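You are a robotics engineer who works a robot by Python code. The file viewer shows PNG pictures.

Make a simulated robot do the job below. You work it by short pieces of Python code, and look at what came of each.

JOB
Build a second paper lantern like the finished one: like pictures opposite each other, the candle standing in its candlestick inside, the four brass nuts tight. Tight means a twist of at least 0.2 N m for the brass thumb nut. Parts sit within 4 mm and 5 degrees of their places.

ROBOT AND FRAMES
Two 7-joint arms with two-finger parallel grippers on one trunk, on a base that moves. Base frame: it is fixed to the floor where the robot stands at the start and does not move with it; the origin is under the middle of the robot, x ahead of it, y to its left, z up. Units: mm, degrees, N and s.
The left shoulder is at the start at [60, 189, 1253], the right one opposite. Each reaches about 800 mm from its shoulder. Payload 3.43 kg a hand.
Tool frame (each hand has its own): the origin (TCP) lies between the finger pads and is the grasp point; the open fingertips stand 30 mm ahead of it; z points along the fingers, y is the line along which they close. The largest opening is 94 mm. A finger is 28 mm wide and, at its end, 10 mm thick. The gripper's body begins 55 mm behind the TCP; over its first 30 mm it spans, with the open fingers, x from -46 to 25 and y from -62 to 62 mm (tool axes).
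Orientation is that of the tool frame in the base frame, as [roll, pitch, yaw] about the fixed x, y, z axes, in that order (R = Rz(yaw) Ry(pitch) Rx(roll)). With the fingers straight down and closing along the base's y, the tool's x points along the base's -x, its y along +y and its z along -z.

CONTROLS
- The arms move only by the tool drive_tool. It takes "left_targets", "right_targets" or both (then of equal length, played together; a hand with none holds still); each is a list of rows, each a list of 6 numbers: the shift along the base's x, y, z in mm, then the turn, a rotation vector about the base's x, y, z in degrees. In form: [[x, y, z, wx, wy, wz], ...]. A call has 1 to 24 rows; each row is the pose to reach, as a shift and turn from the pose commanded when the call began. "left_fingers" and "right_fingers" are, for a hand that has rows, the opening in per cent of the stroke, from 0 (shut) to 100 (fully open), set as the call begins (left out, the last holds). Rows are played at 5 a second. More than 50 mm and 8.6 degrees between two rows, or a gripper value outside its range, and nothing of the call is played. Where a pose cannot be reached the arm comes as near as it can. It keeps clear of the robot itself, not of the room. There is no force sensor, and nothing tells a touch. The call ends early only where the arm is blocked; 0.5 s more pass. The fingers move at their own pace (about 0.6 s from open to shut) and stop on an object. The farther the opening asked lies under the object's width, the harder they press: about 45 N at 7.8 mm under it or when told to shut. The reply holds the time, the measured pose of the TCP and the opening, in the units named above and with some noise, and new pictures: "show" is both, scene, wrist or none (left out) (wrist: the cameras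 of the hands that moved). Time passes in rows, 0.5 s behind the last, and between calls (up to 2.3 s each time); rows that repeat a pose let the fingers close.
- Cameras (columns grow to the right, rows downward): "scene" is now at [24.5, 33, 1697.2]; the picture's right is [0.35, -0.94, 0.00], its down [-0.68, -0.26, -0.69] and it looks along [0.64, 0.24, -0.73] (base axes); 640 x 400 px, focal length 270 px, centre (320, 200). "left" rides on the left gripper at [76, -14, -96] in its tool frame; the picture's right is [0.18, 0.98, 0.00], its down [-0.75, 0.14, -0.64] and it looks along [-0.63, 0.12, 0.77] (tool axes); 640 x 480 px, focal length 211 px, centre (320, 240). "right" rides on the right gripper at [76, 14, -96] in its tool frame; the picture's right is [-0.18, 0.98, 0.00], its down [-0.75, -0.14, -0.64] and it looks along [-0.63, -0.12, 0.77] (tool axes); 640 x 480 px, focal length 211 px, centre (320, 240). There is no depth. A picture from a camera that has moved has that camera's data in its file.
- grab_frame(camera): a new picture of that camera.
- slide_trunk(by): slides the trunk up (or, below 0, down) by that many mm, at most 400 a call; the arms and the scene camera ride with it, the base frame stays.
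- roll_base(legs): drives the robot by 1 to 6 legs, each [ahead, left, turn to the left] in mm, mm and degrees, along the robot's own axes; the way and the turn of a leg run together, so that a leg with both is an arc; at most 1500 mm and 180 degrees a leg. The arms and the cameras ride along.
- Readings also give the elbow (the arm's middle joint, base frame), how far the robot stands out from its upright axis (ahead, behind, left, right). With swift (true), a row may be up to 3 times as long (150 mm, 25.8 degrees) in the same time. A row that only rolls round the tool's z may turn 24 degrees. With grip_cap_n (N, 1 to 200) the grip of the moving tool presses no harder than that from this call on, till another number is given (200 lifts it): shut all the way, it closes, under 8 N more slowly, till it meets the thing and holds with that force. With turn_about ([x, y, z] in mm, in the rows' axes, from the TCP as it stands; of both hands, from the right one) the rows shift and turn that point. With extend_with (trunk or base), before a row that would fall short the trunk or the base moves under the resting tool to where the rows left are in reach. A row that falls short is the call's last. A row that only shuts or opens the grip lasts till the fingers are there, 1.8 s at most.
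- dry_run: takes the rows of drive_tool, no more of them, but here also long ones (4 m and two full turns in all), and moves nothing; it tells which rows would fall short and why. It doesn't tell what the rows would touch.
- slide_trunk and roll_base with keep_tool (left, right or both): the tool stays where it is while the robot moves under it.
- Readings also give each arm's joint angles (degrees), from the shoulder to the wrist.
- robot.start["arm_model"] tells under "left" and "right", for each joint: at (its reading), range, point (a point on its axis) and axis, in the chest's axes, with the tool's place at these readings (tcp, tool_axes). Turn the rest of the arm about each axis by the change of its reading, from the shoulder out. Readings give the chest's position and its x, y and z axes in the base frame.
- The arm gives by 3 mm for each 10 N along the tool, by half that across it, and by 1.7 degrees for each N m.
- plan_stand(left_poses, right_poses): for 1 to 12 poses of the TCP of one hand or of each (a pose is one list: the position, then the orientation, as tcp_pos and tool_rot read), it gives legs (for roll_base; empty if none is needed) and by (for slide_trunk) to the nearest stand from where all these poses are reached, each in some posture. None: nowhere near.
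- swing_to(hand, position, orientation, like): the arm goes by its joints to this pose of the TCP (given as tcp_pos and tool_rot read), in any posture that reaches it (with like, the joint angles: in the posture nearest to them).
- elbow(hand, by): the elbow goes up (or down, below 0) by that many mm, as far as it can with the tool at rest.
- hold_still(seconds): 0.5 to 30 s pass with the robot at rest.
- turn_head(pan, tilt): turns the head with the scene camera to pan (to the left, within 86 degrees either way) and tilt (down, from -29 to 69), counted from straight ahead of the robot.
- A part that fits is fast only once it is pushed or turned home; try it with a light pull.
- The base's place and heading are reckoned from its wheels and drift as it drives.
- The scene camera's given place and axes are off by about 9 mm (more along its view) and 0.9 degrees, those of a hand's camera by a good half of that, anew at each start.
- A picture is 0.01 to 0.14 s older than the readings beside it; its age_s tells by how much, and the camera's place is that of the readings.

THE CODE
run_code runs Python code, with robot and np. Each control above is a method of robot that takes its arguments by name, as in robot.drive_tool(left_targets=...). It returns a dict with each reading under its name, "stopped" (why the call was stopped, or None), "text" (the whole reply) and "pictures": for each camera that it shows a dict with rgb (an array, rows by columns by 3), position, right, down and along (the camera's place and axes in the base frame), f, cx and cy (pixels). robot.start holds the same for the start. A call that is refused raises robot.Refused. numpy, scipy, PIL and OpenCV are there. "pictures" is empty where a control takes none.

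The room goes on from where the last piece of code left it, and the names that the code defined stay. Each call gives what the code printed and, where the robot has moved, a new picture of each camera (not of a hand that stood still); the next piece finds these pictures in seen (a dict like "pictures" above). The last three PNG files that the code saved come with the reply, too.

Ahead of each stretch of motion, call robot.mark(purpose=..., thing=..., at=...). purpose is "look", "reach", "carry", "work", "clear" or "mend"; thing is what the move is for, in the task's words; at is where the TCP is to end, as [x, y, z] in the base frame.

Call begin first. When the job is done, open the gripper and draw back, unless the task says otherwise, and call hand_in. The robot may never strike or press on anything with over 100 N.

Request:
begin()

```text
The code runs in /workdir/runs/start0.
time_s: 0.0
left_tcp_pos: [239.1, 500.1, 1118.2]
left_tool_rot: [180.0, 0.1, 180.0]
left_width: 93.9
left_joint angles: [60.2, 18.6, 14.0, 110.0, 0.0, 37.4, -60.1]
left_elbow: [144.6, 331.6, 1516.9]
right_tcp_pos: [321.0, -140.0, 1054.9]
right_tool_rot: [-180.0, -0.1, 179.9]
right_width: 94.0
right_joint angles: [-10.7, 2.4, 41.2, 116.8, 0.0, 19.5, 10.7]
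right_elbow: [198.0, -160.8, 1502.5]
trunk travel left (down, up): [-825.0, 165.0]
robot x, y, heading: [2.0, 0.3, -0.1]
stands out: [367.0, 230.0, 562.0, 264.0]
chest position: [0.9, 1.2, 1252.4]
chest axes: [[1.0, 0.0, -0.0007], [0.0, 1.0, -0.001], [0.0007, 0.001, 1.0]]
head pan, tilt: [20.6, 46.4]
at 0 s; pictures: scene, right, left
```

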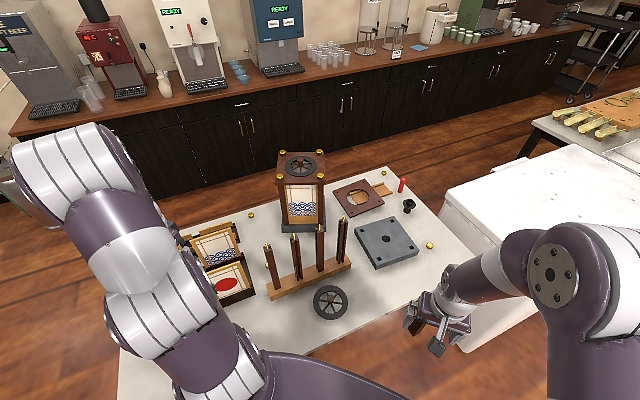

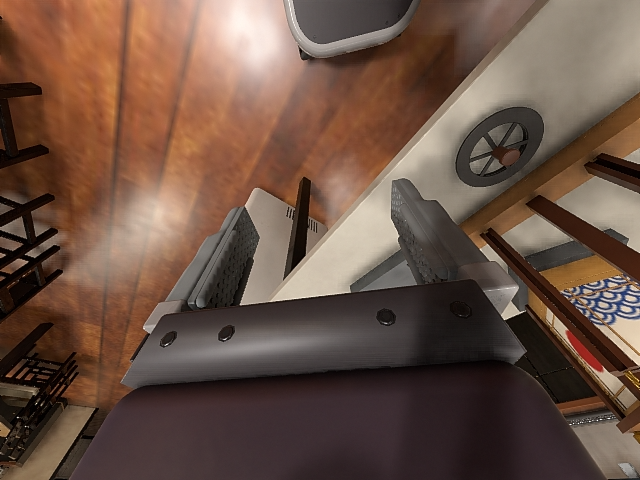

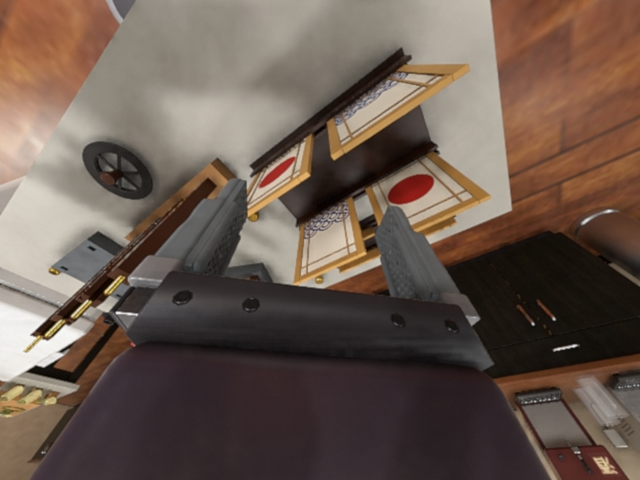

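```python
import numpy as np, cv2, json
from PIL import Image
s=robot.start
print(s.keys())
for k,v in s.items():
    if k not in('pictures',): print(k,v)
P=s['pictures']
for k,p in P.items():
    print(k,{a:b for a,b in p.items() if a!='rgb'})
def crop(p,box,sc,name):
    im=Image.fromarray(p['rgb']).crop(box)
    im=im.resize((int(im.width*sc),int(im.height*sc)),Image.BICUBIC); im.save(name)
crop(P['scene'],(160,130,460,340),4,'a.png')
```

```text
dict_keys(['stopped', 'text', 'time_s', 'left_tcp_pos', 'left_tool_rot', 'left_width', 'left_joint angles', 'left_elbow', 'right_tcp_pos', 'right_tool_rot', 'right_width', 'right_joint angles', 'right_elbow', 'trunk travel left (down, up)', 'robot x, y, heading', 'stands out', 'chest position', 'chest axes', 'head pan, tilt', 'pictures', 'arm_model'])
stopped None
text time_s: 0.0
left_tcp_pos: [239.1, 500.1, 1118.2]
left_tool_rot: [180.0, 0.1, 180.0]
left_width: 93.9
left_joint angles: [60.2, 18.6, 14.0, 110.0, 0.0, 37.4, -60.1]
left_elbow: [144.6, 331.6, 1516.9]
right_tcp_pos: [321.0, -140.0, 1054.9]
right_tool_rot: [-180.0, -0.1, 179.9]
right_width: 94.0
right_joint angles: [-10.7, 2.4, 41.2, 116.8, 0.0, 19.5, 10.7]
right_elbow: [198.0, -160.8, 1502.5]
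trunk travel left (down, up): [-825.0, 165.0]
robot x, y, heading: [2.0, 0.3, -0.1]
stands out: [367.0, 230.0, 562.0, 264.0]
chest position: [0.9, 1.2, 1252.4]
chest axes: [[1.0, 0.0, -0.0007], [0.0, 1.0, -0.001], [0.0007, 0.001, 1.0]]
head pan, tilt: [20.6, 46.4]
time_s 0.0
left_tcp_pos [239.1, 500.1, 1118.2]
left_tool_rot [180.0, 0.1, 180.0]
left_width 93.9
left_joint angles [60.2, 18.6, 14.0, 110.0, 0.0, 37.4, -60.1]
left_elbow [144.6, 331.6, 1516.9]
right_tcp_pos [321.0, -140.0, 1054.9]
right_tool_rot [-180.0, -0.1, 179.9]
right_width 94.0
right_joint angles [-10.7, 2.4, 41.2, 116.8, 0.0, 19.5, 10.7]
right_elbow [198.0, -160.8, 1502.5]
trunk travel left (down, up) [-825.0, 165.0]
robot x, y, heading [2.0, 0.3, -0.1]
stands out [367.0, 230.0, 562.0, 264.0]
chest position [0.9, 1.2, 1252.4]
chest axes [[1.0, 0.0, -0.0007], [0.0, 1.0, -0.001], [0.0007, 0.001, 1.0]]
head pan, tilt [20.6, 46.4]
arm_model {'left': {'at': [60.16, 18.65, 13.97, 110.01, -0.02, 37.36, -60.14], 'range': [[-129.0, 129.0], [-18.0, 155.0], [-26.0, 95.0], [2.0, 147.0], [-164.0, 164.0], [-115.0, 55.0], [-172.0, 172.0]], 'point': [[59.1, 187.7, -99.4], [59.1, 187.6, 0.6], [84.2, 231.4, 151.1], [141.3, 330.9, 266.3], [181.1, 400.4, 218.7], [236.8, 497.4, 72.6], [236.9, 497.5, 2.6]], 'axis': [[-0.0007, -0.001, 1.0], [-0.8674, 0.4976, -0.0001], [-0.8674, 0.4976, -0.0001], [-0.8674, 0.4976, -0.0001], [-0.3026, -0.5273, 0.794], [-0.8672, 0.4979, 0.0001], [-0.0007, -0.0013, 1.0]], 'slides': [False, False, False, False, False, False, False], 'tcp': [236.9, 497.7, -132.4], 'tool_axes': [[-1.0, -0.0001, -0.0007], [-0.0001, 1.0, 0.0013], [0.0007, 0.0013, -1.0]]}, 'right': {'at': [-10.65, 2.42, 41.22, 116.84, -0.01, 19.51, 10.66], 'range': [[-129.0, 129.0], [-18.0, 155.0], [-26.0, 95.0], [2.0, 147.0], [-164.0,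 164.0], [-115.0, 55.0], [-172.0, 172.0]], 'point': [[59.1, -190.0, -99.7], [59.1, -190.1, 0.3], [65.5, -189.0, 158.9], [197.8, -164.2, 249.9], [258.4, -152.8, 180.0], [318.9, -141.2, 6.7], [319.0, -141.2, -63.3]], 'axis': [[0.0007, 0.001, -1.0], [-0.1848, 0.9828, 0.0009], [-0.1848, 0.9828, 0.0009], [-0.1848, 0.9828, 0.0009], [0.329, 0.0627, -0.9423], [-0.185, 0.9827, 0.0008], [0.0008, 0.001, -1.0]], 'slides': [False, False, False, False, False, False, False], 'tcp': [319.1, -141.0, -198.3], 'tool_axes': [[-1.0, 0.0, -0.0008], [0.0, 1.0, 0.001], [0.0008, 0.001, -1.0]]}}
scene {'position': array([  24.5,   33. , 1697.2]), 'right': array([ 3.519e-01, -9.360e-01,  7.000e-04]), 'down': array([-0.6785, -0.2556, -0.6886]), 'along': array([ 0.6448,  0.2419, -0.7251]), 'f': 270.2, 'cx': 320.0, 'cy': 200.0, 'age_s': 0.041}
right {'position': array([ 243. , -124.8, 1150.5]), 'right': array([ 0.1853,  0.9827, -0.0012]), 'down': array([ 0.7533, -0.1413,  0.6424]), 'along': array([ 0.631 , -0.1199, -0.7664]), 'f': 210.9, 'cx': 320.0, 'cy': 240.0, 'age_s': 0.043}
left {'position': array([ 162.4,  485.2, 1216. ]), 'right': array([-1.837e-01,  9.830e-01,  5.000e-04]), 'down': array([0.7538, 0.1405, 0.6418]), 'along': array([ 0.6308,  0.1182, -0.7669]), 'f': 210.9, 'cx': 320.0, 'cy': 240.0, 'age_s': 0.034}
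at 0 s; pictures: a.png
```

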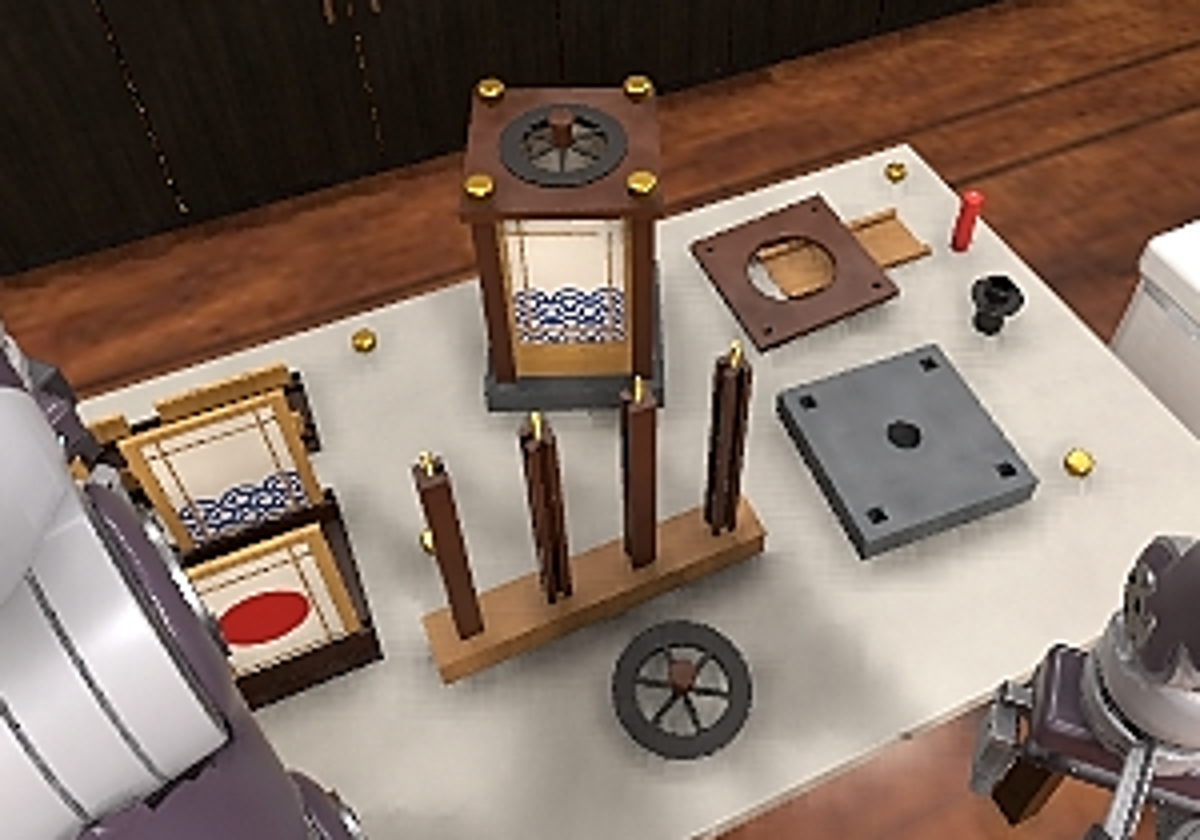

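```python
crop(P['left'],(0,0,640,380),2.2,'b.png')
crop(P['right'],(340,60,640,460),3,'c.png')
r=robot.grab_frame(camera='scene'); print(r.keys()); print(r['text'])
```

```text
dict_keys(['stopped', 'text', 'taken', 'pictures'])
taken
at 0 s; pictures: b.png, c.png
```

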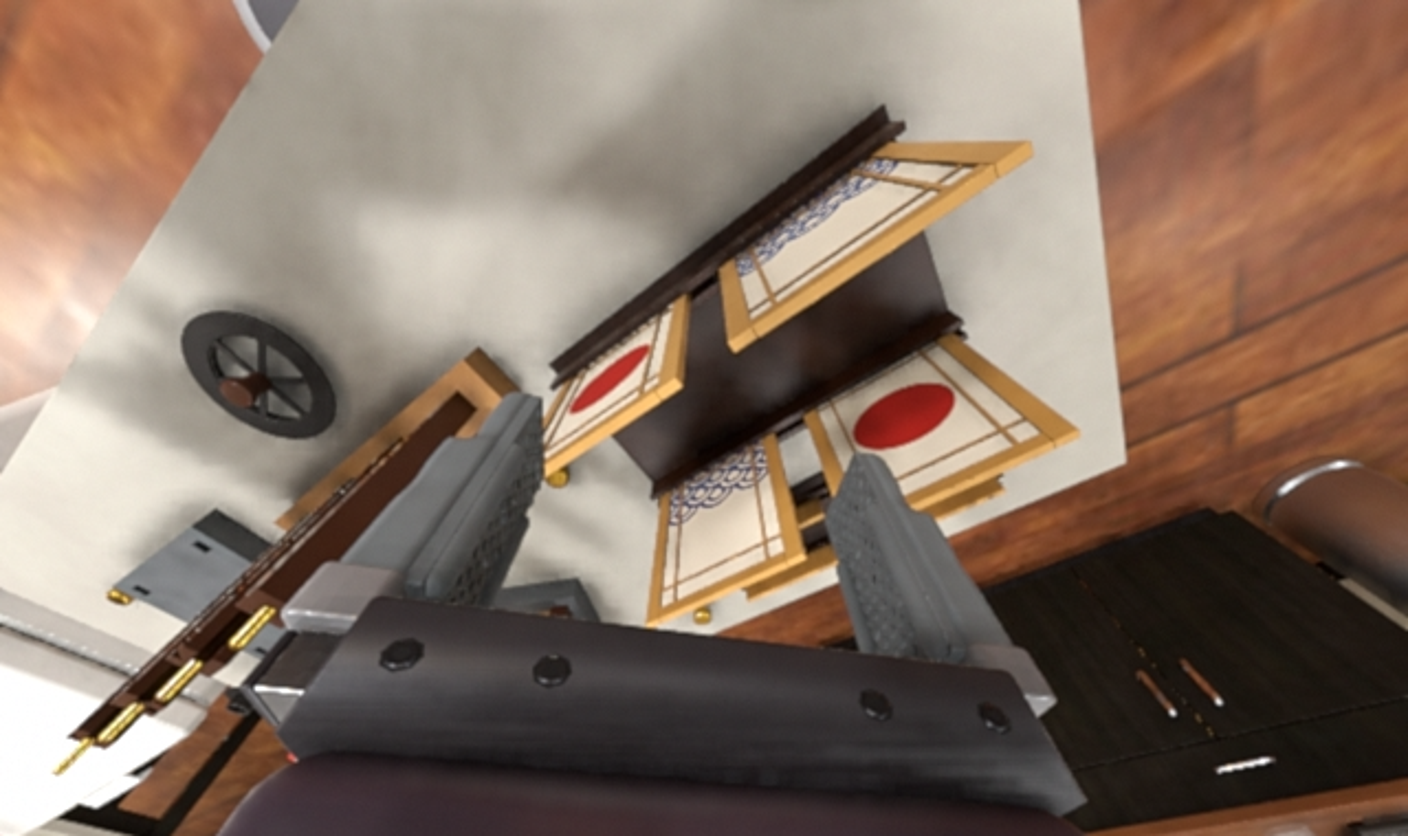

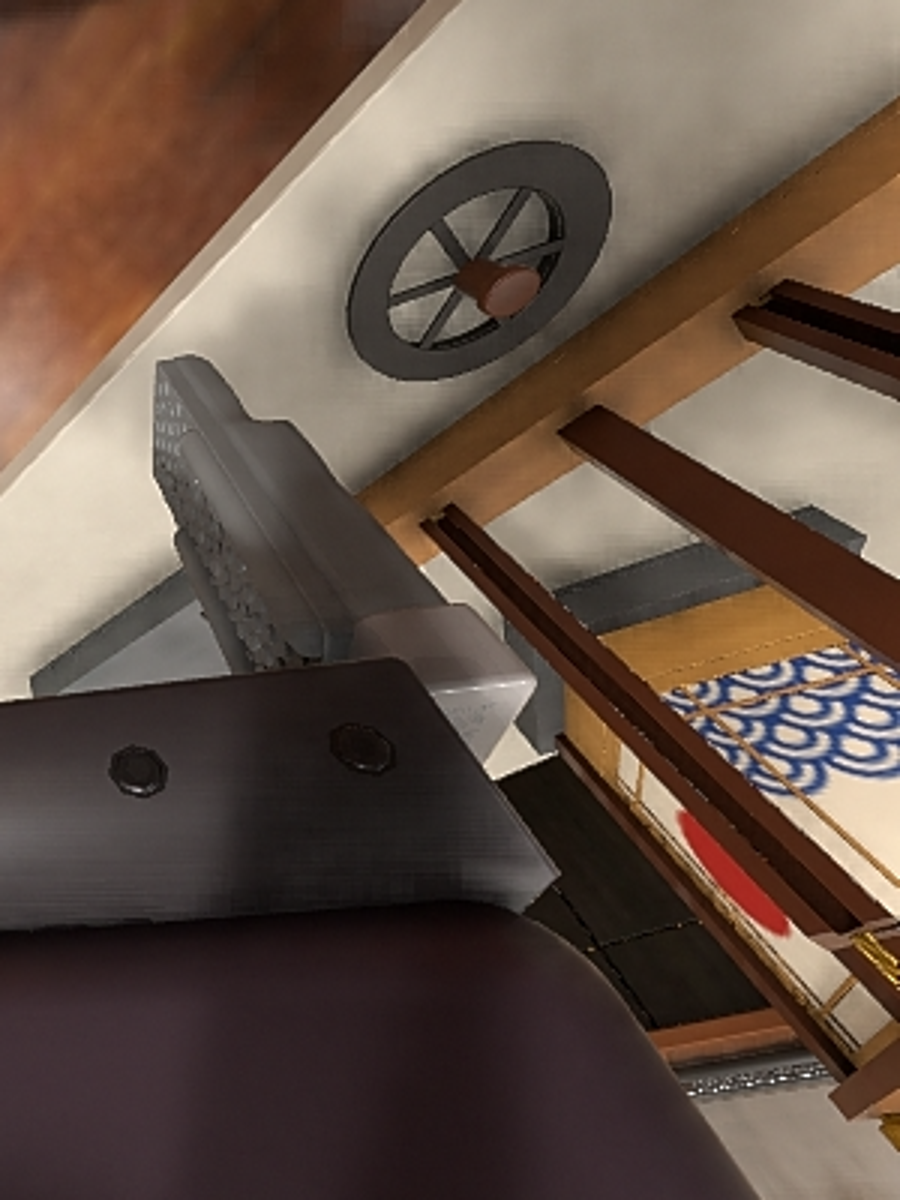

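```python
from scipy.spatial.transform import Rotation as Rot
def ray(p,u,v):
    d=np.array(p['along'])+np.array(p['right'])*(u-p['cx'])/p['f']+np.array(p['down'])*(v-p['cy'])/p['f']
    return np.array(p['position'],float),d/np.linalg.norm(d)
def tri(obs):
    A=np.zeros((3,3));b=np.zeros(3);R=[]
    for p,u,v in obs:
        o,d=ray(p,u,v);M=np.eye(3)-np.outer(d,d);A+=M;b+=M@o;R.append((o,M))
    x=np.linalg.solve(A,b)
    return x.round(1),[round(float(np.linalg.norm(M@(x-o))),1) for o,M in R]
def onz(p,u,v,z):
    o,d=ray(p,u,v);return (o+d*(z-o[2])/d[2]).round(1)
def proj(p,X):
    X=np.array(X,float)-p['position']
    z=X@p['along'];return np.stack([p['cx']+p['f']*(X@p['right'])/z,p['cy']+p['f']*(X@p['down'])/z],-1)
S0,L0,R0=P['scene'],P['left'],P['right']
sc=lambda x,y:(S0,160+x/4,130+y/4)
lf=lambda x,y:(L0,x/2.2,y/2.2)
rt=lambda x,y:(R0,340+x/3,60+y/3)
print('knob',tri([sc(683,668),lf(238,393),rt(513,291)]))
print('wheel c',tri([sc(682,690),lf(259,375),rt(480,262)]))
print('nut right',tri([sc(1078,462),lf(119,597)]))
print('nut far',tri([sc(364,340),lf(702,615)]))
print('nut mid',tri([sc(432,541),lf(557,478)]))
print('stud R',tri([sc(736,345),lf(57,772)]))
print('base corner',tri([sc(863,543),lf(207,520)]))
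```

```text
knob (array([394.5, 129.4, 839.9]), [4.8, 2.7, 3.0])
wheel c (array([389. , 128.5, 812.5]), [4.9, 3.1, 2.3])
nut right (array([ 725.7, -153.6,  825. ]), [2.4, 2.4])
nut far (array([612.9, 564.7, 834.6]), [4.4, 4.4])
nut mid (array([434.3, 387.5, 829.9]), [7.5, 7.5])
stud R (array([ 528.3,  147.3, 1091.9]), [1.8, 1.8])
base corner (array([563.9,  20.6, 829.5]), [2.2, 2.2])
at 0 s; pictures: none, as the robot has not moved
```

```python
def sz(x,y,z): return onz(S0,160+x/4,130+y/4,z)
print('base top corners',[sz(*a,835) for a in [(778,393),(935,344),(1037,479),(863,543)]])
print('sockets',[sz(*a,835) for a in [(808,402),(928,363),(1006,469),(877,515),(904,434)]])
print('table corners',[sz(*a,810) for a in [(907,144),(1200,440),(70,402),(690,838),(1020,675)]])
print('topframe',[sz(*a,840) for a in [(691,243),(818,195),(898,287),(763,345)]])
print('candle',sz(961,247,810),'stick',sz(989,322,810),'nut',sz(895,172,818))
print('posts feet',[sz(*a,835) for a in [(470,633),(558,597),(642,562),(722,528)]])
print('rack',[sz(*a,835) for a in [(423,618),(443,668),(765,534),(745,495)]])
print('model base',[sz(*a,810) for a in [(487,412),(664,408)]])
print('panel rack',[sz(*a,810) for a in [(383,656),(318,450)]])
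print('table L',[onz(L0,*a,810) for a in [(512,210),(490,0),(135,0),(0,215)]])
for xy in [(430,460),(536,415),(638,378),(736,345)]:
    print([sz(*xy,z) for z in (1050,1070,1090)])
```

```text
base top corners [array([693.9, 136.5, 835. ]), array([8.135e+02, 7.000e-01, 8.350e+02]), array([ 681.7, -117.8,  835. ]), array([558.,  20., 835.])]
sockets [array([693.6, 105.6, 835. ]), array([785.5,   2.9, 835. ]), array([682.7, -89.2, 835. ]), array([590.7,  14.3, 835. ]), array([688.7,   8.7, 835. ])]
table corners [array([1160.3,   92.5,  810. ]), array([ 804.4, -268.5,  810. ]), array([447.1, 813.6, 810. ]), array([279.7,  87.7, 810. ]), array([ 497.4, -131.1,  810. ])]
topframe [array([861.1, 285.3, 840. ]), array([990.7, 170.8, 840. ]), array([875.8,  52.8, 840. ]), array([744.8, 167.2, 840. ])]
candle [995.1  -2.7 810. ] stick [888.6 -50.  810. ] nut [1090.6   95.4  818. ]
posts feet [array([358.3, 310.4, 835. ]), array([414.2, 254.3, 835. ]), array([470.9, 198.3, 835. ]), array([528.1, 142.6, 835. ])]
rack [array([356.3, 353.7, 835. ]), array([323.4, 317.4, 835. ]), array([535.9, 104.5, 835. ]), array([568.6, 133.1, 835. ])]
model base [array([585.9, 409.2, 810. ]), array([653.9, 242.9, 810. ])]
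panel rack [array([323.4, 378.3, 810. ]), array([485.6, 544.4, 810. ])]
table L [array([331.1, 955.3, 810. ]), array([ 60.7, 688.8, 810. ]), array([144.5, 240.1, 810. ]), array([ 557.1, -183.6,  810. ])]
[array([ 381.6,  326.7, 1050. ]), array([ 370.6,  317.7, 1070. ]), array([ 359.5,  308.6, 1090. ])]
[array([ 444.3,  272.4, 1050. ]), array([ 431.3,  265. , 1070. ]), array([ 418.4,  257.6, 1090. ])]
[array([ 503.3,  214.2, 1050. ]), array([ 488.5,  208.6, 1070. ]), array([ 473.7,  203. , 1090. ])]
[array([ 560.9,  154.1, 1050. ]), array([ 544.3,  150.3, 1070. ]), array([ 527.8,  146.6, 1090. ])]
at 0 s; pictures: none, as the robot has not moved
```

```python
import time
fr=[robot.grab_frame(camera='right')['pictures']['right'] for i in range(6)]
for f in fr: print(f['position'],f['right'],f['along'],f['age_s'])
A=np.array([f['rgb'] for f in fr]).astype(float)
print(A.std(0).mean())
fr=[robot.grab_frame(camera='scene')['pictures']['scene'] for i in range(8)]
for f in fr[:3]: print(f['position'],f['right'],f['along'])
A=np.array([f['rgb'] for f in fr]).astype(float);print(A.std(0).mean())
Sa=dict(fr[0]);Sa['rgb']=A.mean(0).round().astype(np.uint8)
crop(Sa,(170,200,280,320),9,'a.png')
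crop(Sa,(325,155,445,280),9,'b.png')
crop(Sa,(255,140,365,310),7,'c.png')
print([m for m in dir(robot) if not m.startswith('_')])
```

```text
[ 243.  -124.8 1150.5] [ 0.1853  0.9827 -0.0012] [ 0.631  -0.1199 -0.7664] 0.043
[ 243.  -124.8 1150.5] [ 0.1853  0.9827 -0.0012] [ 0.631  -0.1199 -0.7664] 0.043
[ 243.  -124.8 1150.5] [ 0.1853  0.9827 -0.0012] [ 0.631  -0.1199 -0.7664] 0.043
[ 243.  -124.8 1150.5] [ 0.1853  0.9827 -0.0012] [ 0.631  -0.1199 -0.7664] 0.043
[ 243.  -124.8 1150.5] [ 0.1853  0.9827 -0.0012] [ 0.631  -0.1199 -0.7664] 0.043
[ 243.  -124.8 1150.5] [ 0.1853  0.9827 -0.0012] [ 0.631  -0.1199 -0.7664] 0.043
6.326518119250838
[  24.5   33.  1697.2] [ 3.519e-01 -9.360e-01  7.000e-04] [ 0.6448  0.2419 -0.7251]
[  24.5   33.  1697.2] [ 3.519e-01 -9.360e-01  7.000e-04] [ 0.6448  0.2419 -0.7251]
[  24.5   33.  1697.2] [ 3.519e-01 -9.360e-01  7.000e-04] [ 0.6448  0.2419 -0.7251]
0.6972785676555665
['Refused', 'start']
at 0 s; pictures: a.png, b.png, c.png
```

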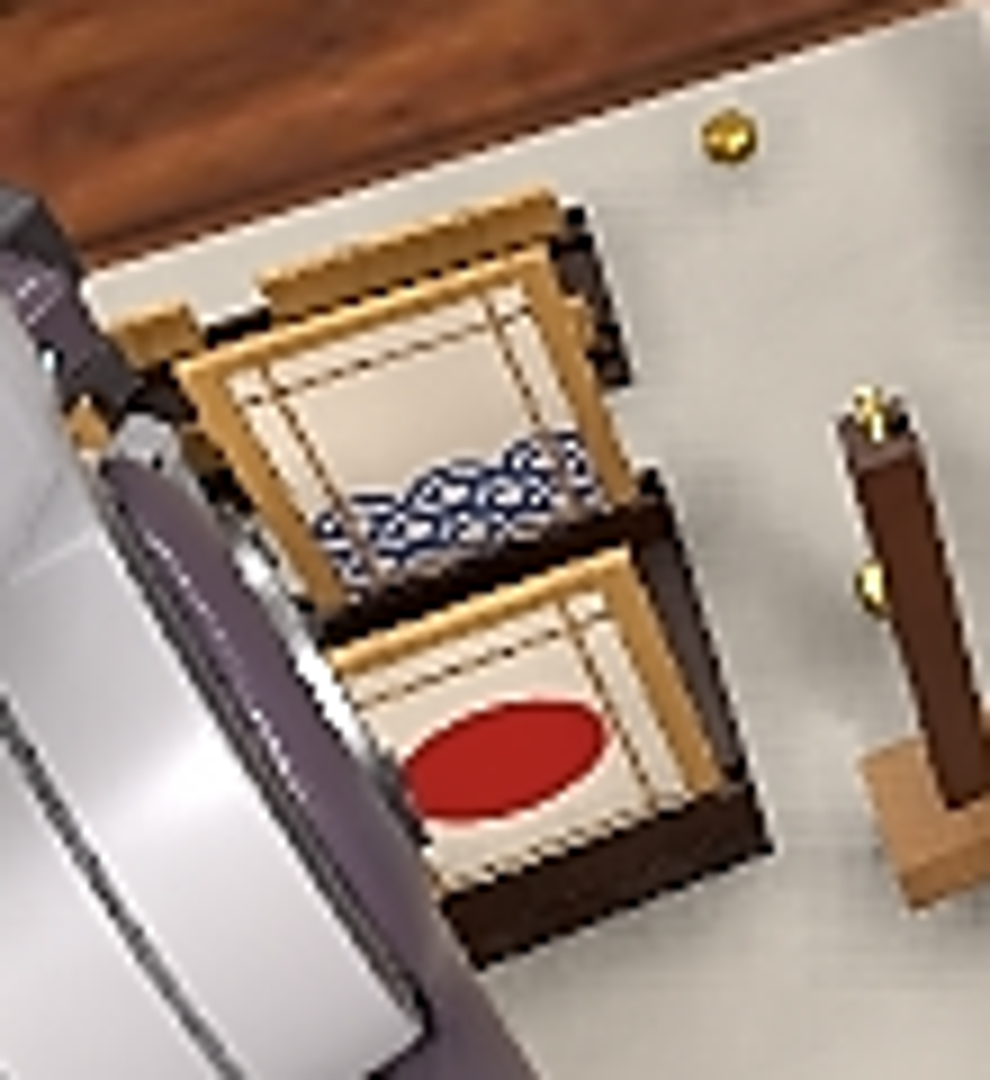

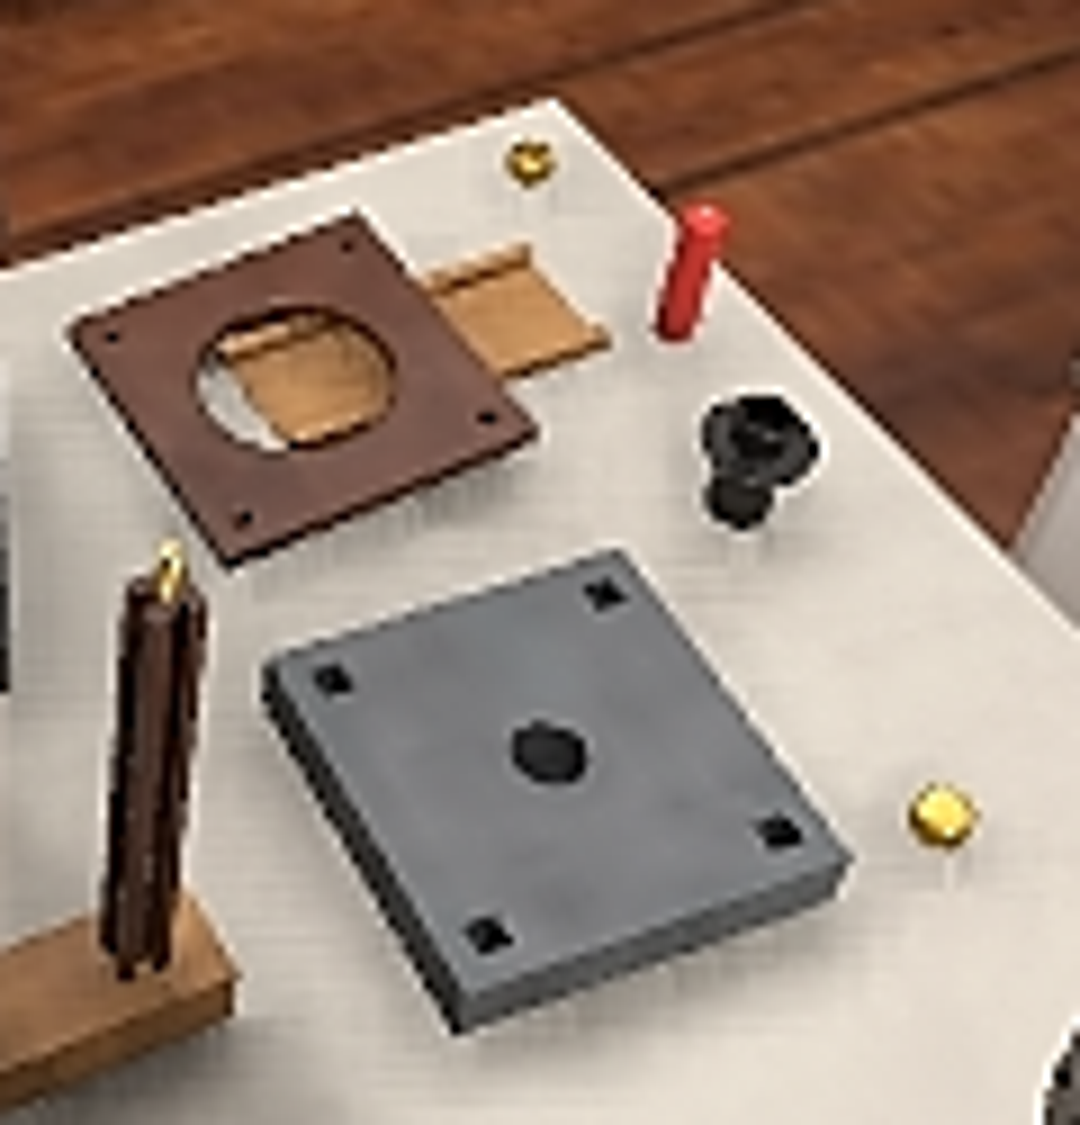

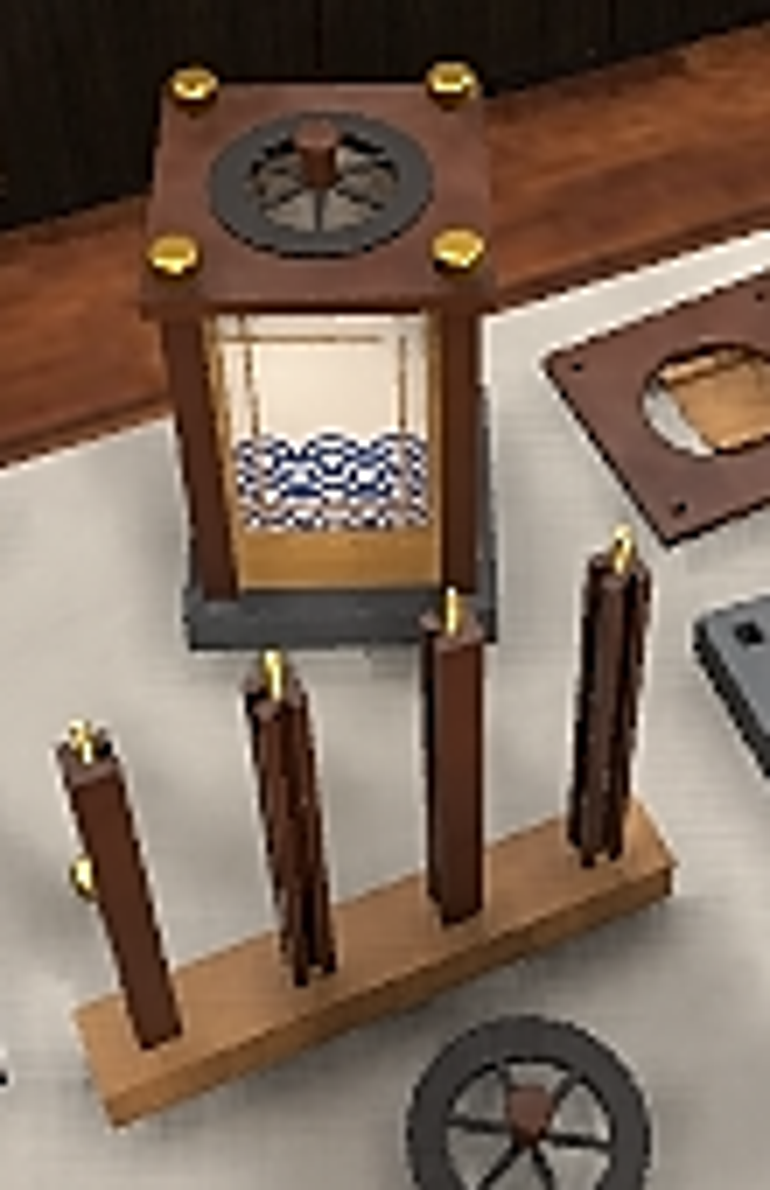

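```python
import pickle
ST={'last':robot.start}
LOG=[]
def Rm(rpy): return Rot.from_euler('xyz',rpy,degrees=True)
def pose(h,r=None):
    r=r or ST['last']; return np.array(r[h+'_tcp_pos'],float),Rm(r[h+'_tool_rot'])
CMD={h:pose(h) for h in('left','right')}
def show_state(r,hs=('left','right')):
    print('t',r['time_s'],'stopped',r['stopped'],'base',r.get('robot x, y, heading'),'chest',r.get('chest position'))
    for h in hs: print(h,r[h+'_tcp_pos'],r[h+'_tool_rot'],'w',r[h+'_width'],'q',r[h+'_joint angles'])
def upd(r):
    ST['last']=r; LOG.append({k:v for k,v in r.items() if k!='pictures'}); return r
FR={}
def snap(cam,name,n=8):
    fr=[robot.grab_frame(camera=cam)['pictures'][cam] for i in range(n)]
    p=dict(fr[-1]);p['img']=np.mean([f['rgb'] for f in fr],0).astype(np.float32);p['rgb']=p['img'].round().astype(np.uint8)
    p['cam']=cam;p['read']={k:v for k,v in ST['last'].items() if k not in('pictures','text','arm_model')}
    FR[name]=p;return p
for c,n in(('scene','S0'),('left','L0'),('right','R0')): snap(c,n)
robot.mark(purpose='reach',thing='candlestick',at=[321,-140,1075])
rows=[[0,0,20*t,0,0,90*t] for t in np.linspace(0,1,12)[1:]]
r=upd(robot.drive_tool(right_targets=rows,right_fingers=60))
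print(r['text'])
p=snap('right','R1');print({k:v for k,v in p.items() if k in('position','right','down','along')})
crop(p,(0,0,640,480),2,'a.png')
```

```text
time_s: 3.2
left_tcp_pos: [239.3, 500.0, 1118.1]
left_tool_rot: [-179.9, 0.0, 180.0]
left_width: 93.9
left_joint angles: [60.1, 18.7, 14.0, 110.0, 0.0, 37.4, -60.1]
left_elbow: [145.9, 330.7, 1517.4]
right_tcp_pos: [319.7, -141.2, 1074.2]
right_tool_rot: [180.0, -0.1, -90.1]
right_width: 56.1
right_joint angles: [-10.3, 0.0, 38.5, 118.4, 0.0, 23.2, -79.5]
right_elbow: [186.6, -166.2, 1516.6]
right joints allow a turn about the tool's z of: [250.0, -90.0]
trunk travel left (down, up): [-825.0, 165.0]
robot x, y, heading: [2.0, 0.3, -0.1]
stands out: [369.0, 230.0, 562.0, 264.0]
chest position: [0.9, 1.2, 1252.4]
chest axes: [[1.0, 0.0, -0.0007], [0.0, 1.0, -0.001], [0.0007, 0.001, 1.0]]
head pan, tilt: [20.6, 46.4]
{'position': array([ 305.6, -217.3, 1173.3]), 'right': array([-9.824e-01,  1.865e-01, -3.000e-04]), 'down': array([0.143 , 0.7542, 0.6409]), 'along': array([ 0.1198,  0.6296, -0.7676])}
at 3 s; pictures: scene, right, a.png
```

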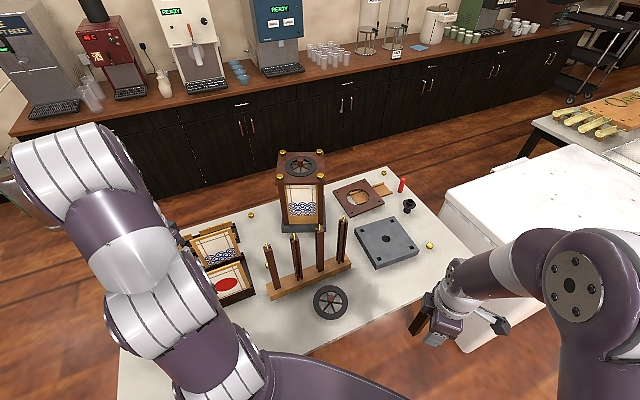

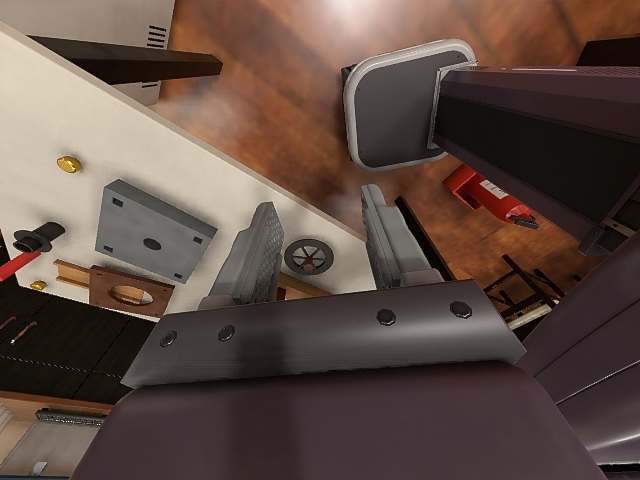

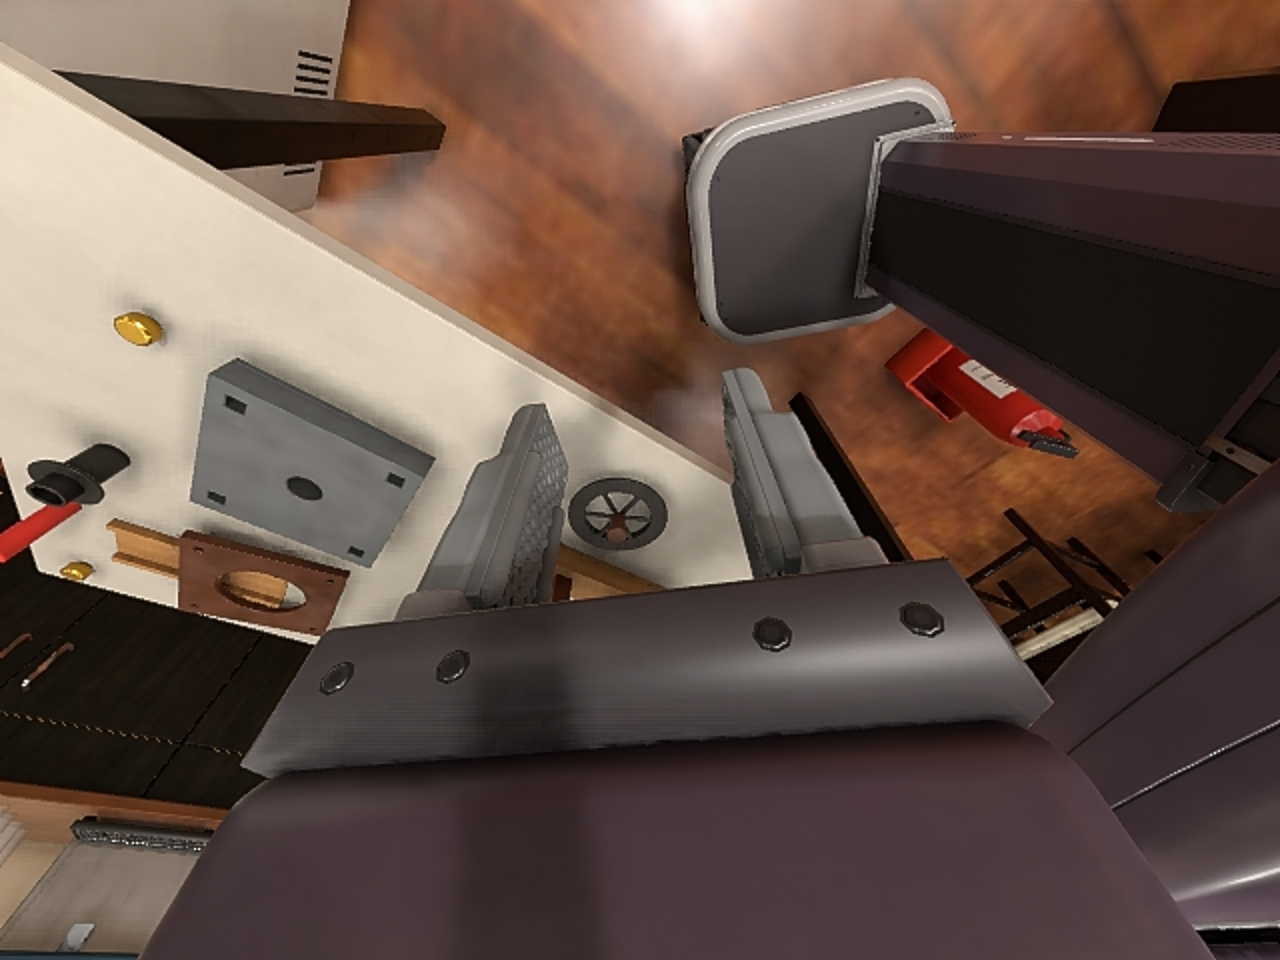

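```python
R1=FR['R1'];R0=FR['R0'];S1=snap('scene','S1')
for z in (150,200,250,300):
    print(z,'col',onz(R1,440,72,z),onz(R1,433,140,z),'base front',onz(R1,346,110,z),onz(R1,400,46,z),onz(R1,400,165,z),'R0 front',onz(R0,340,56,z))
for z in (900,950,1000,1050): print(z,'col top',onz(R1,582,240,z),onz(R1,640,170,z),'bracket',onz(R1,580,250,z))
for z in (950,1000,1050,1100,1150): print(z,'trunk',onz(R1,640,232,z),onz(R1,525,345,z))
print('leg foot',onz(R1,221,64,0),onz(R1,397,200,0),'ext',onz(R1,460,185,0))
crop(S1,(390,240,530,360),8,'a.png')
crop(FR['S0'],(390,240,530,360),8,'b.png')
crop(R1,(0,140,230,330),5,'c.png')
```

```text
150 col [-137.2 -109.3  150. ] [-147.4  137.8  150. ] base front [226.9 -52.1 150. ] [  15.8 -212.3  150. ] [ -6.5 226.8 150. ] R0 front [236.5 -52.  150. ]
200 col [-115.5 -114.6  200. ] [-125.2  120.5  200. ] base front [230.7 -60.2 200. ] [  29.9 -212.6  200. ] [  8.7 205.1 200. ] R0 front [236.8 -55.6 200. ]
250 col [ -93.9 -119.8  250. ] [-103.1  103.1  250. ] base front [234.6 -68.2 250. ] [  44.1 -212.8  250. ] [ 24.  183.4 250. ] R0 front [237.1 -59.3 250. ]
300 col [ -72.3 -125.1  300. ] [-81.   85.8 300. ] base front [238.4 -76.3 300. ] [  58.3 -213.1  300. ] [ 39.2 161.7 300. ] R0 front [237.5 -62.9 300. ]
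900 col top [-86.1  89.2 900. ] [-89.6 -32.8 900. ] bracket [-96.3 114.4 900. ]
950 col top [-14.4  33.1 950. ] [-17.3 -66.5 950. ] bracket [-22.7  53.7 950. ]
1000 col top [  57.2  -22.9 1000. ] [  55.  -100.3 1000. ] bracket [  50.8   -6.9 1000. ]
1050 col top [ 128.9  -79.  1050. ] [ 127.3 -134.  1050. ] bracket [ 124.3  -67.6 1050. ]
950 trunk [-82.2  31.8 950. ] [-74.5 373.  950. ]
1000 trunk [   4.6  -24.  1000. ] [  10.6  240.8 1000. ]
1050 trunk [  91.4  -79.7 1050. ] [  95.7  108.6 1050. ]
1100 trunk [ 178.3 -135.5 1100. ] [ 180.8  -23.5 1100. ]
1150 trunk [ 265.1 -191.3 1150. ] [ 265.9 -155.7 1150. ]
leg foot [ 721.5 -296.     0. ] [-45.4 514.5   0. ] ext [-409.3  481.4    0. ]
at 3 s; pictures: a.png, b.png, c.png
```

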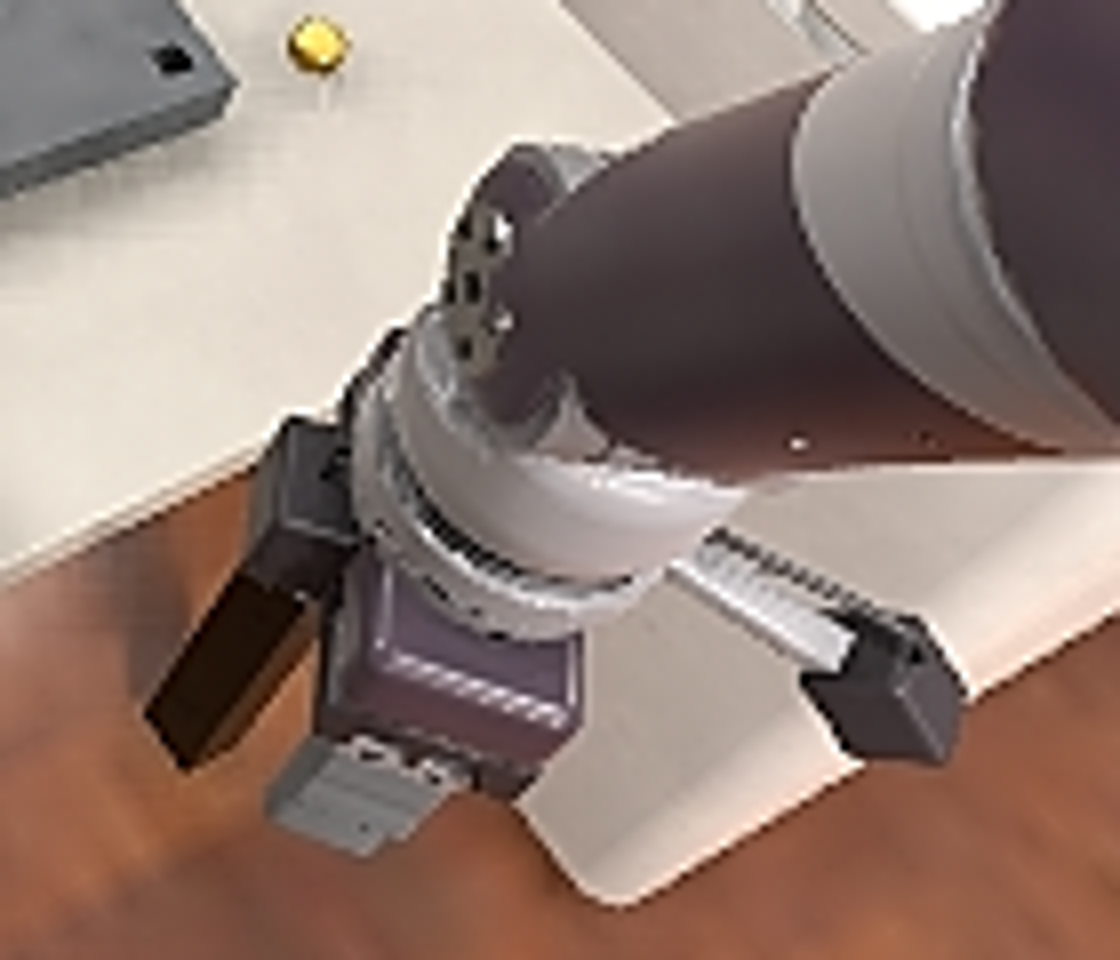

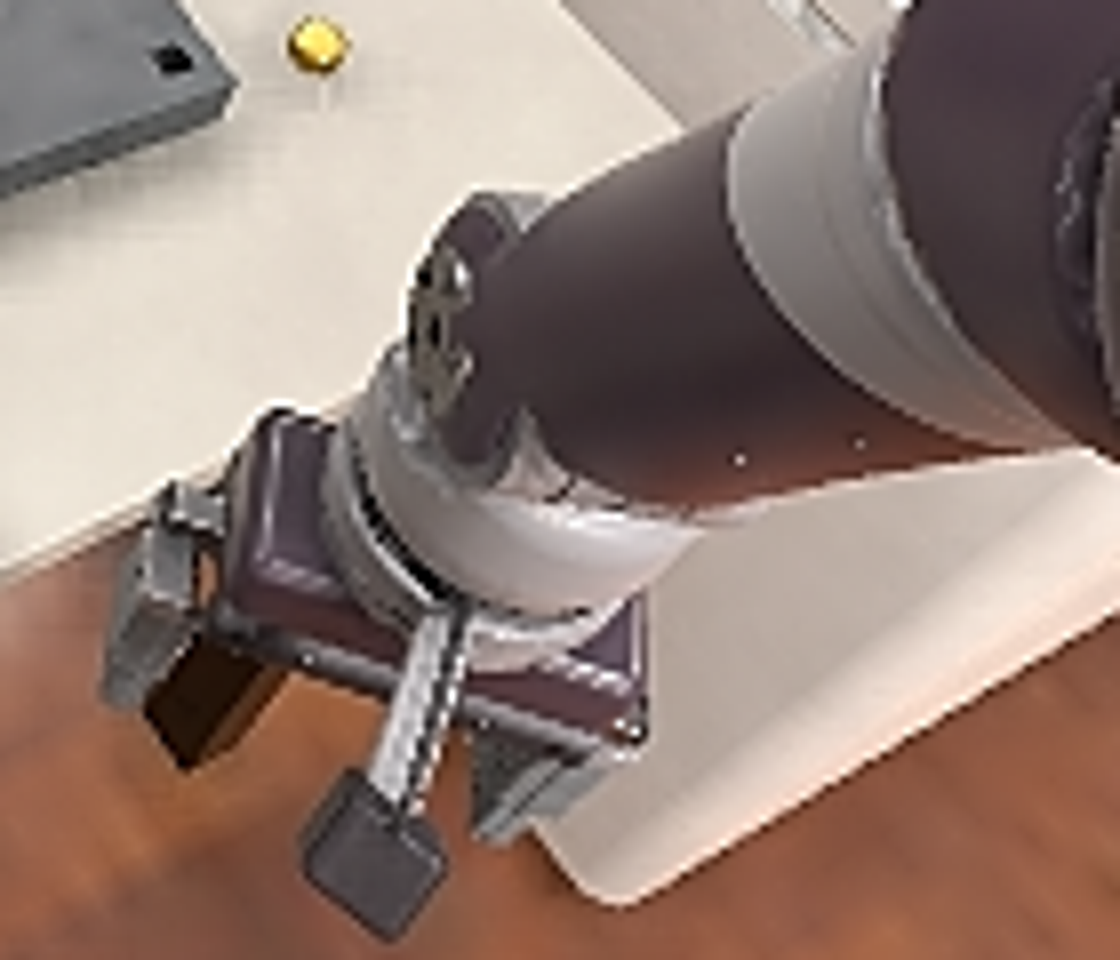

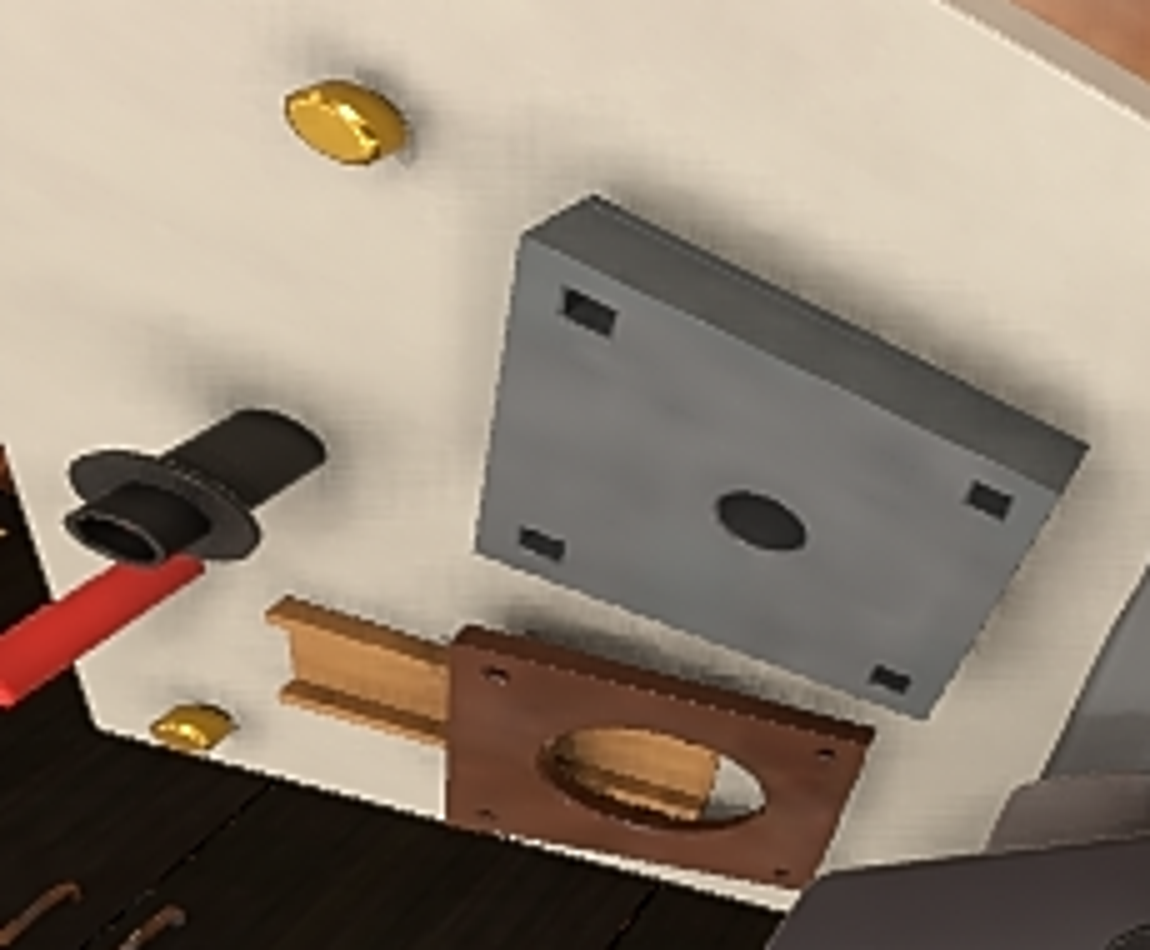

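```python
C45=np.sqrt(.5)
def uv2xy(u,v): return np.array([(u-v)*C45,(u+v)*C45])
def xy2uv(x,y): return np.array([(x+y)*C45,(y-x)*C45])
def leg_to(x,y,hd):
    x0,y0,h0=ST['last']['robot x, y, heading'];th=np.radians(hd-h0)
    d=Rot.from_euler('z',-np.radians(h0)-th/2).apply([x-x0,y-y0,0])[:2]
    k=1 if abs(th)<1e-6 else th/(2*np.sin(th/2))
    return [float(k*d[0]),float(k*d[1]),float(hd-h0)]
leg=leg_to(*uv2xy(180,-285),45);print(leg)
robot.mark(purpose='reach',thing='candlestick',at=[655,52,1074])
r=upd(robot.roll_base(legs=[leg]));print(r['text'])
r=upd(robot.turn_head(pan=0,tilt=56));show_state(r)
S2=snap('scene','S2');R2=snap('right','R2');L2=snap('left','L2')
crop(S2,(0,0,640,400),2.2,'a.png');crop(R2,(0,0,640,400),2,'b.png');crop(L2,(0,0,640,400),2,'c.png')
```

```text
[280.7620141337147, -198.78819039004742, 45.1]
time_s: 6.1
left_tcp_pos: [139.0, 452.1, 1118.2]
left_tool_rot: [-179.9, -0.1, -135.5]
left_width: 93.9
left_joint angles: [60.1, 18.7, 14.0, 110.0, 0.0, 37.4, -60.1]
left_elbow: [185.6, 265.2, 1518.7]
right_tcp_pos: [646.0, 50.3, 1074.4]
right_tool_rot: [179.9, -0.1, -45.7]
right_width: 56.1
right_joint angles: [-10.4, -0.1, 38.5, 118.5, -0.1, 23.1, -79.4]
right_elbow: [568.3, -62.9, 1516.1]
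trunk travel left (down, up): [-825.0, 165.0]
robot x, y, heading: [315.6, -73.7, 44.6]
stands out: [369.0, 250.0, 562.0, 265.0]
chest position: [318.7, -72.0, 1252.5]
chest axes: [[0.7136, 0.7005, -0.0013], [-0.7005, 0.7136, -0.0007], [0.0005, 0.0014, 1.0]]
head pan, tilt: [20.6, 46.4]
t 7.4 stopped None base [315.6, -73.7, 44.6] chest [318.5, -71.4, 1253.0]
left [139.3, 450.6, 1119.4] [-179.9, -0.1, -135.5] w 93.9 q [60.1, 18.7, 14.0, 110.0, 0.0, 37.4, -60.1]
right [644.7, 51.0, 1073.7] [179.9, -0.1, -45.7] w 56.1 q [-10.4, -0.1, 38.5, 118.5, -0.1, 23.1, -79.4]
at 7 s; pictures: scene, right, left, a.png, b.png, c.png
```

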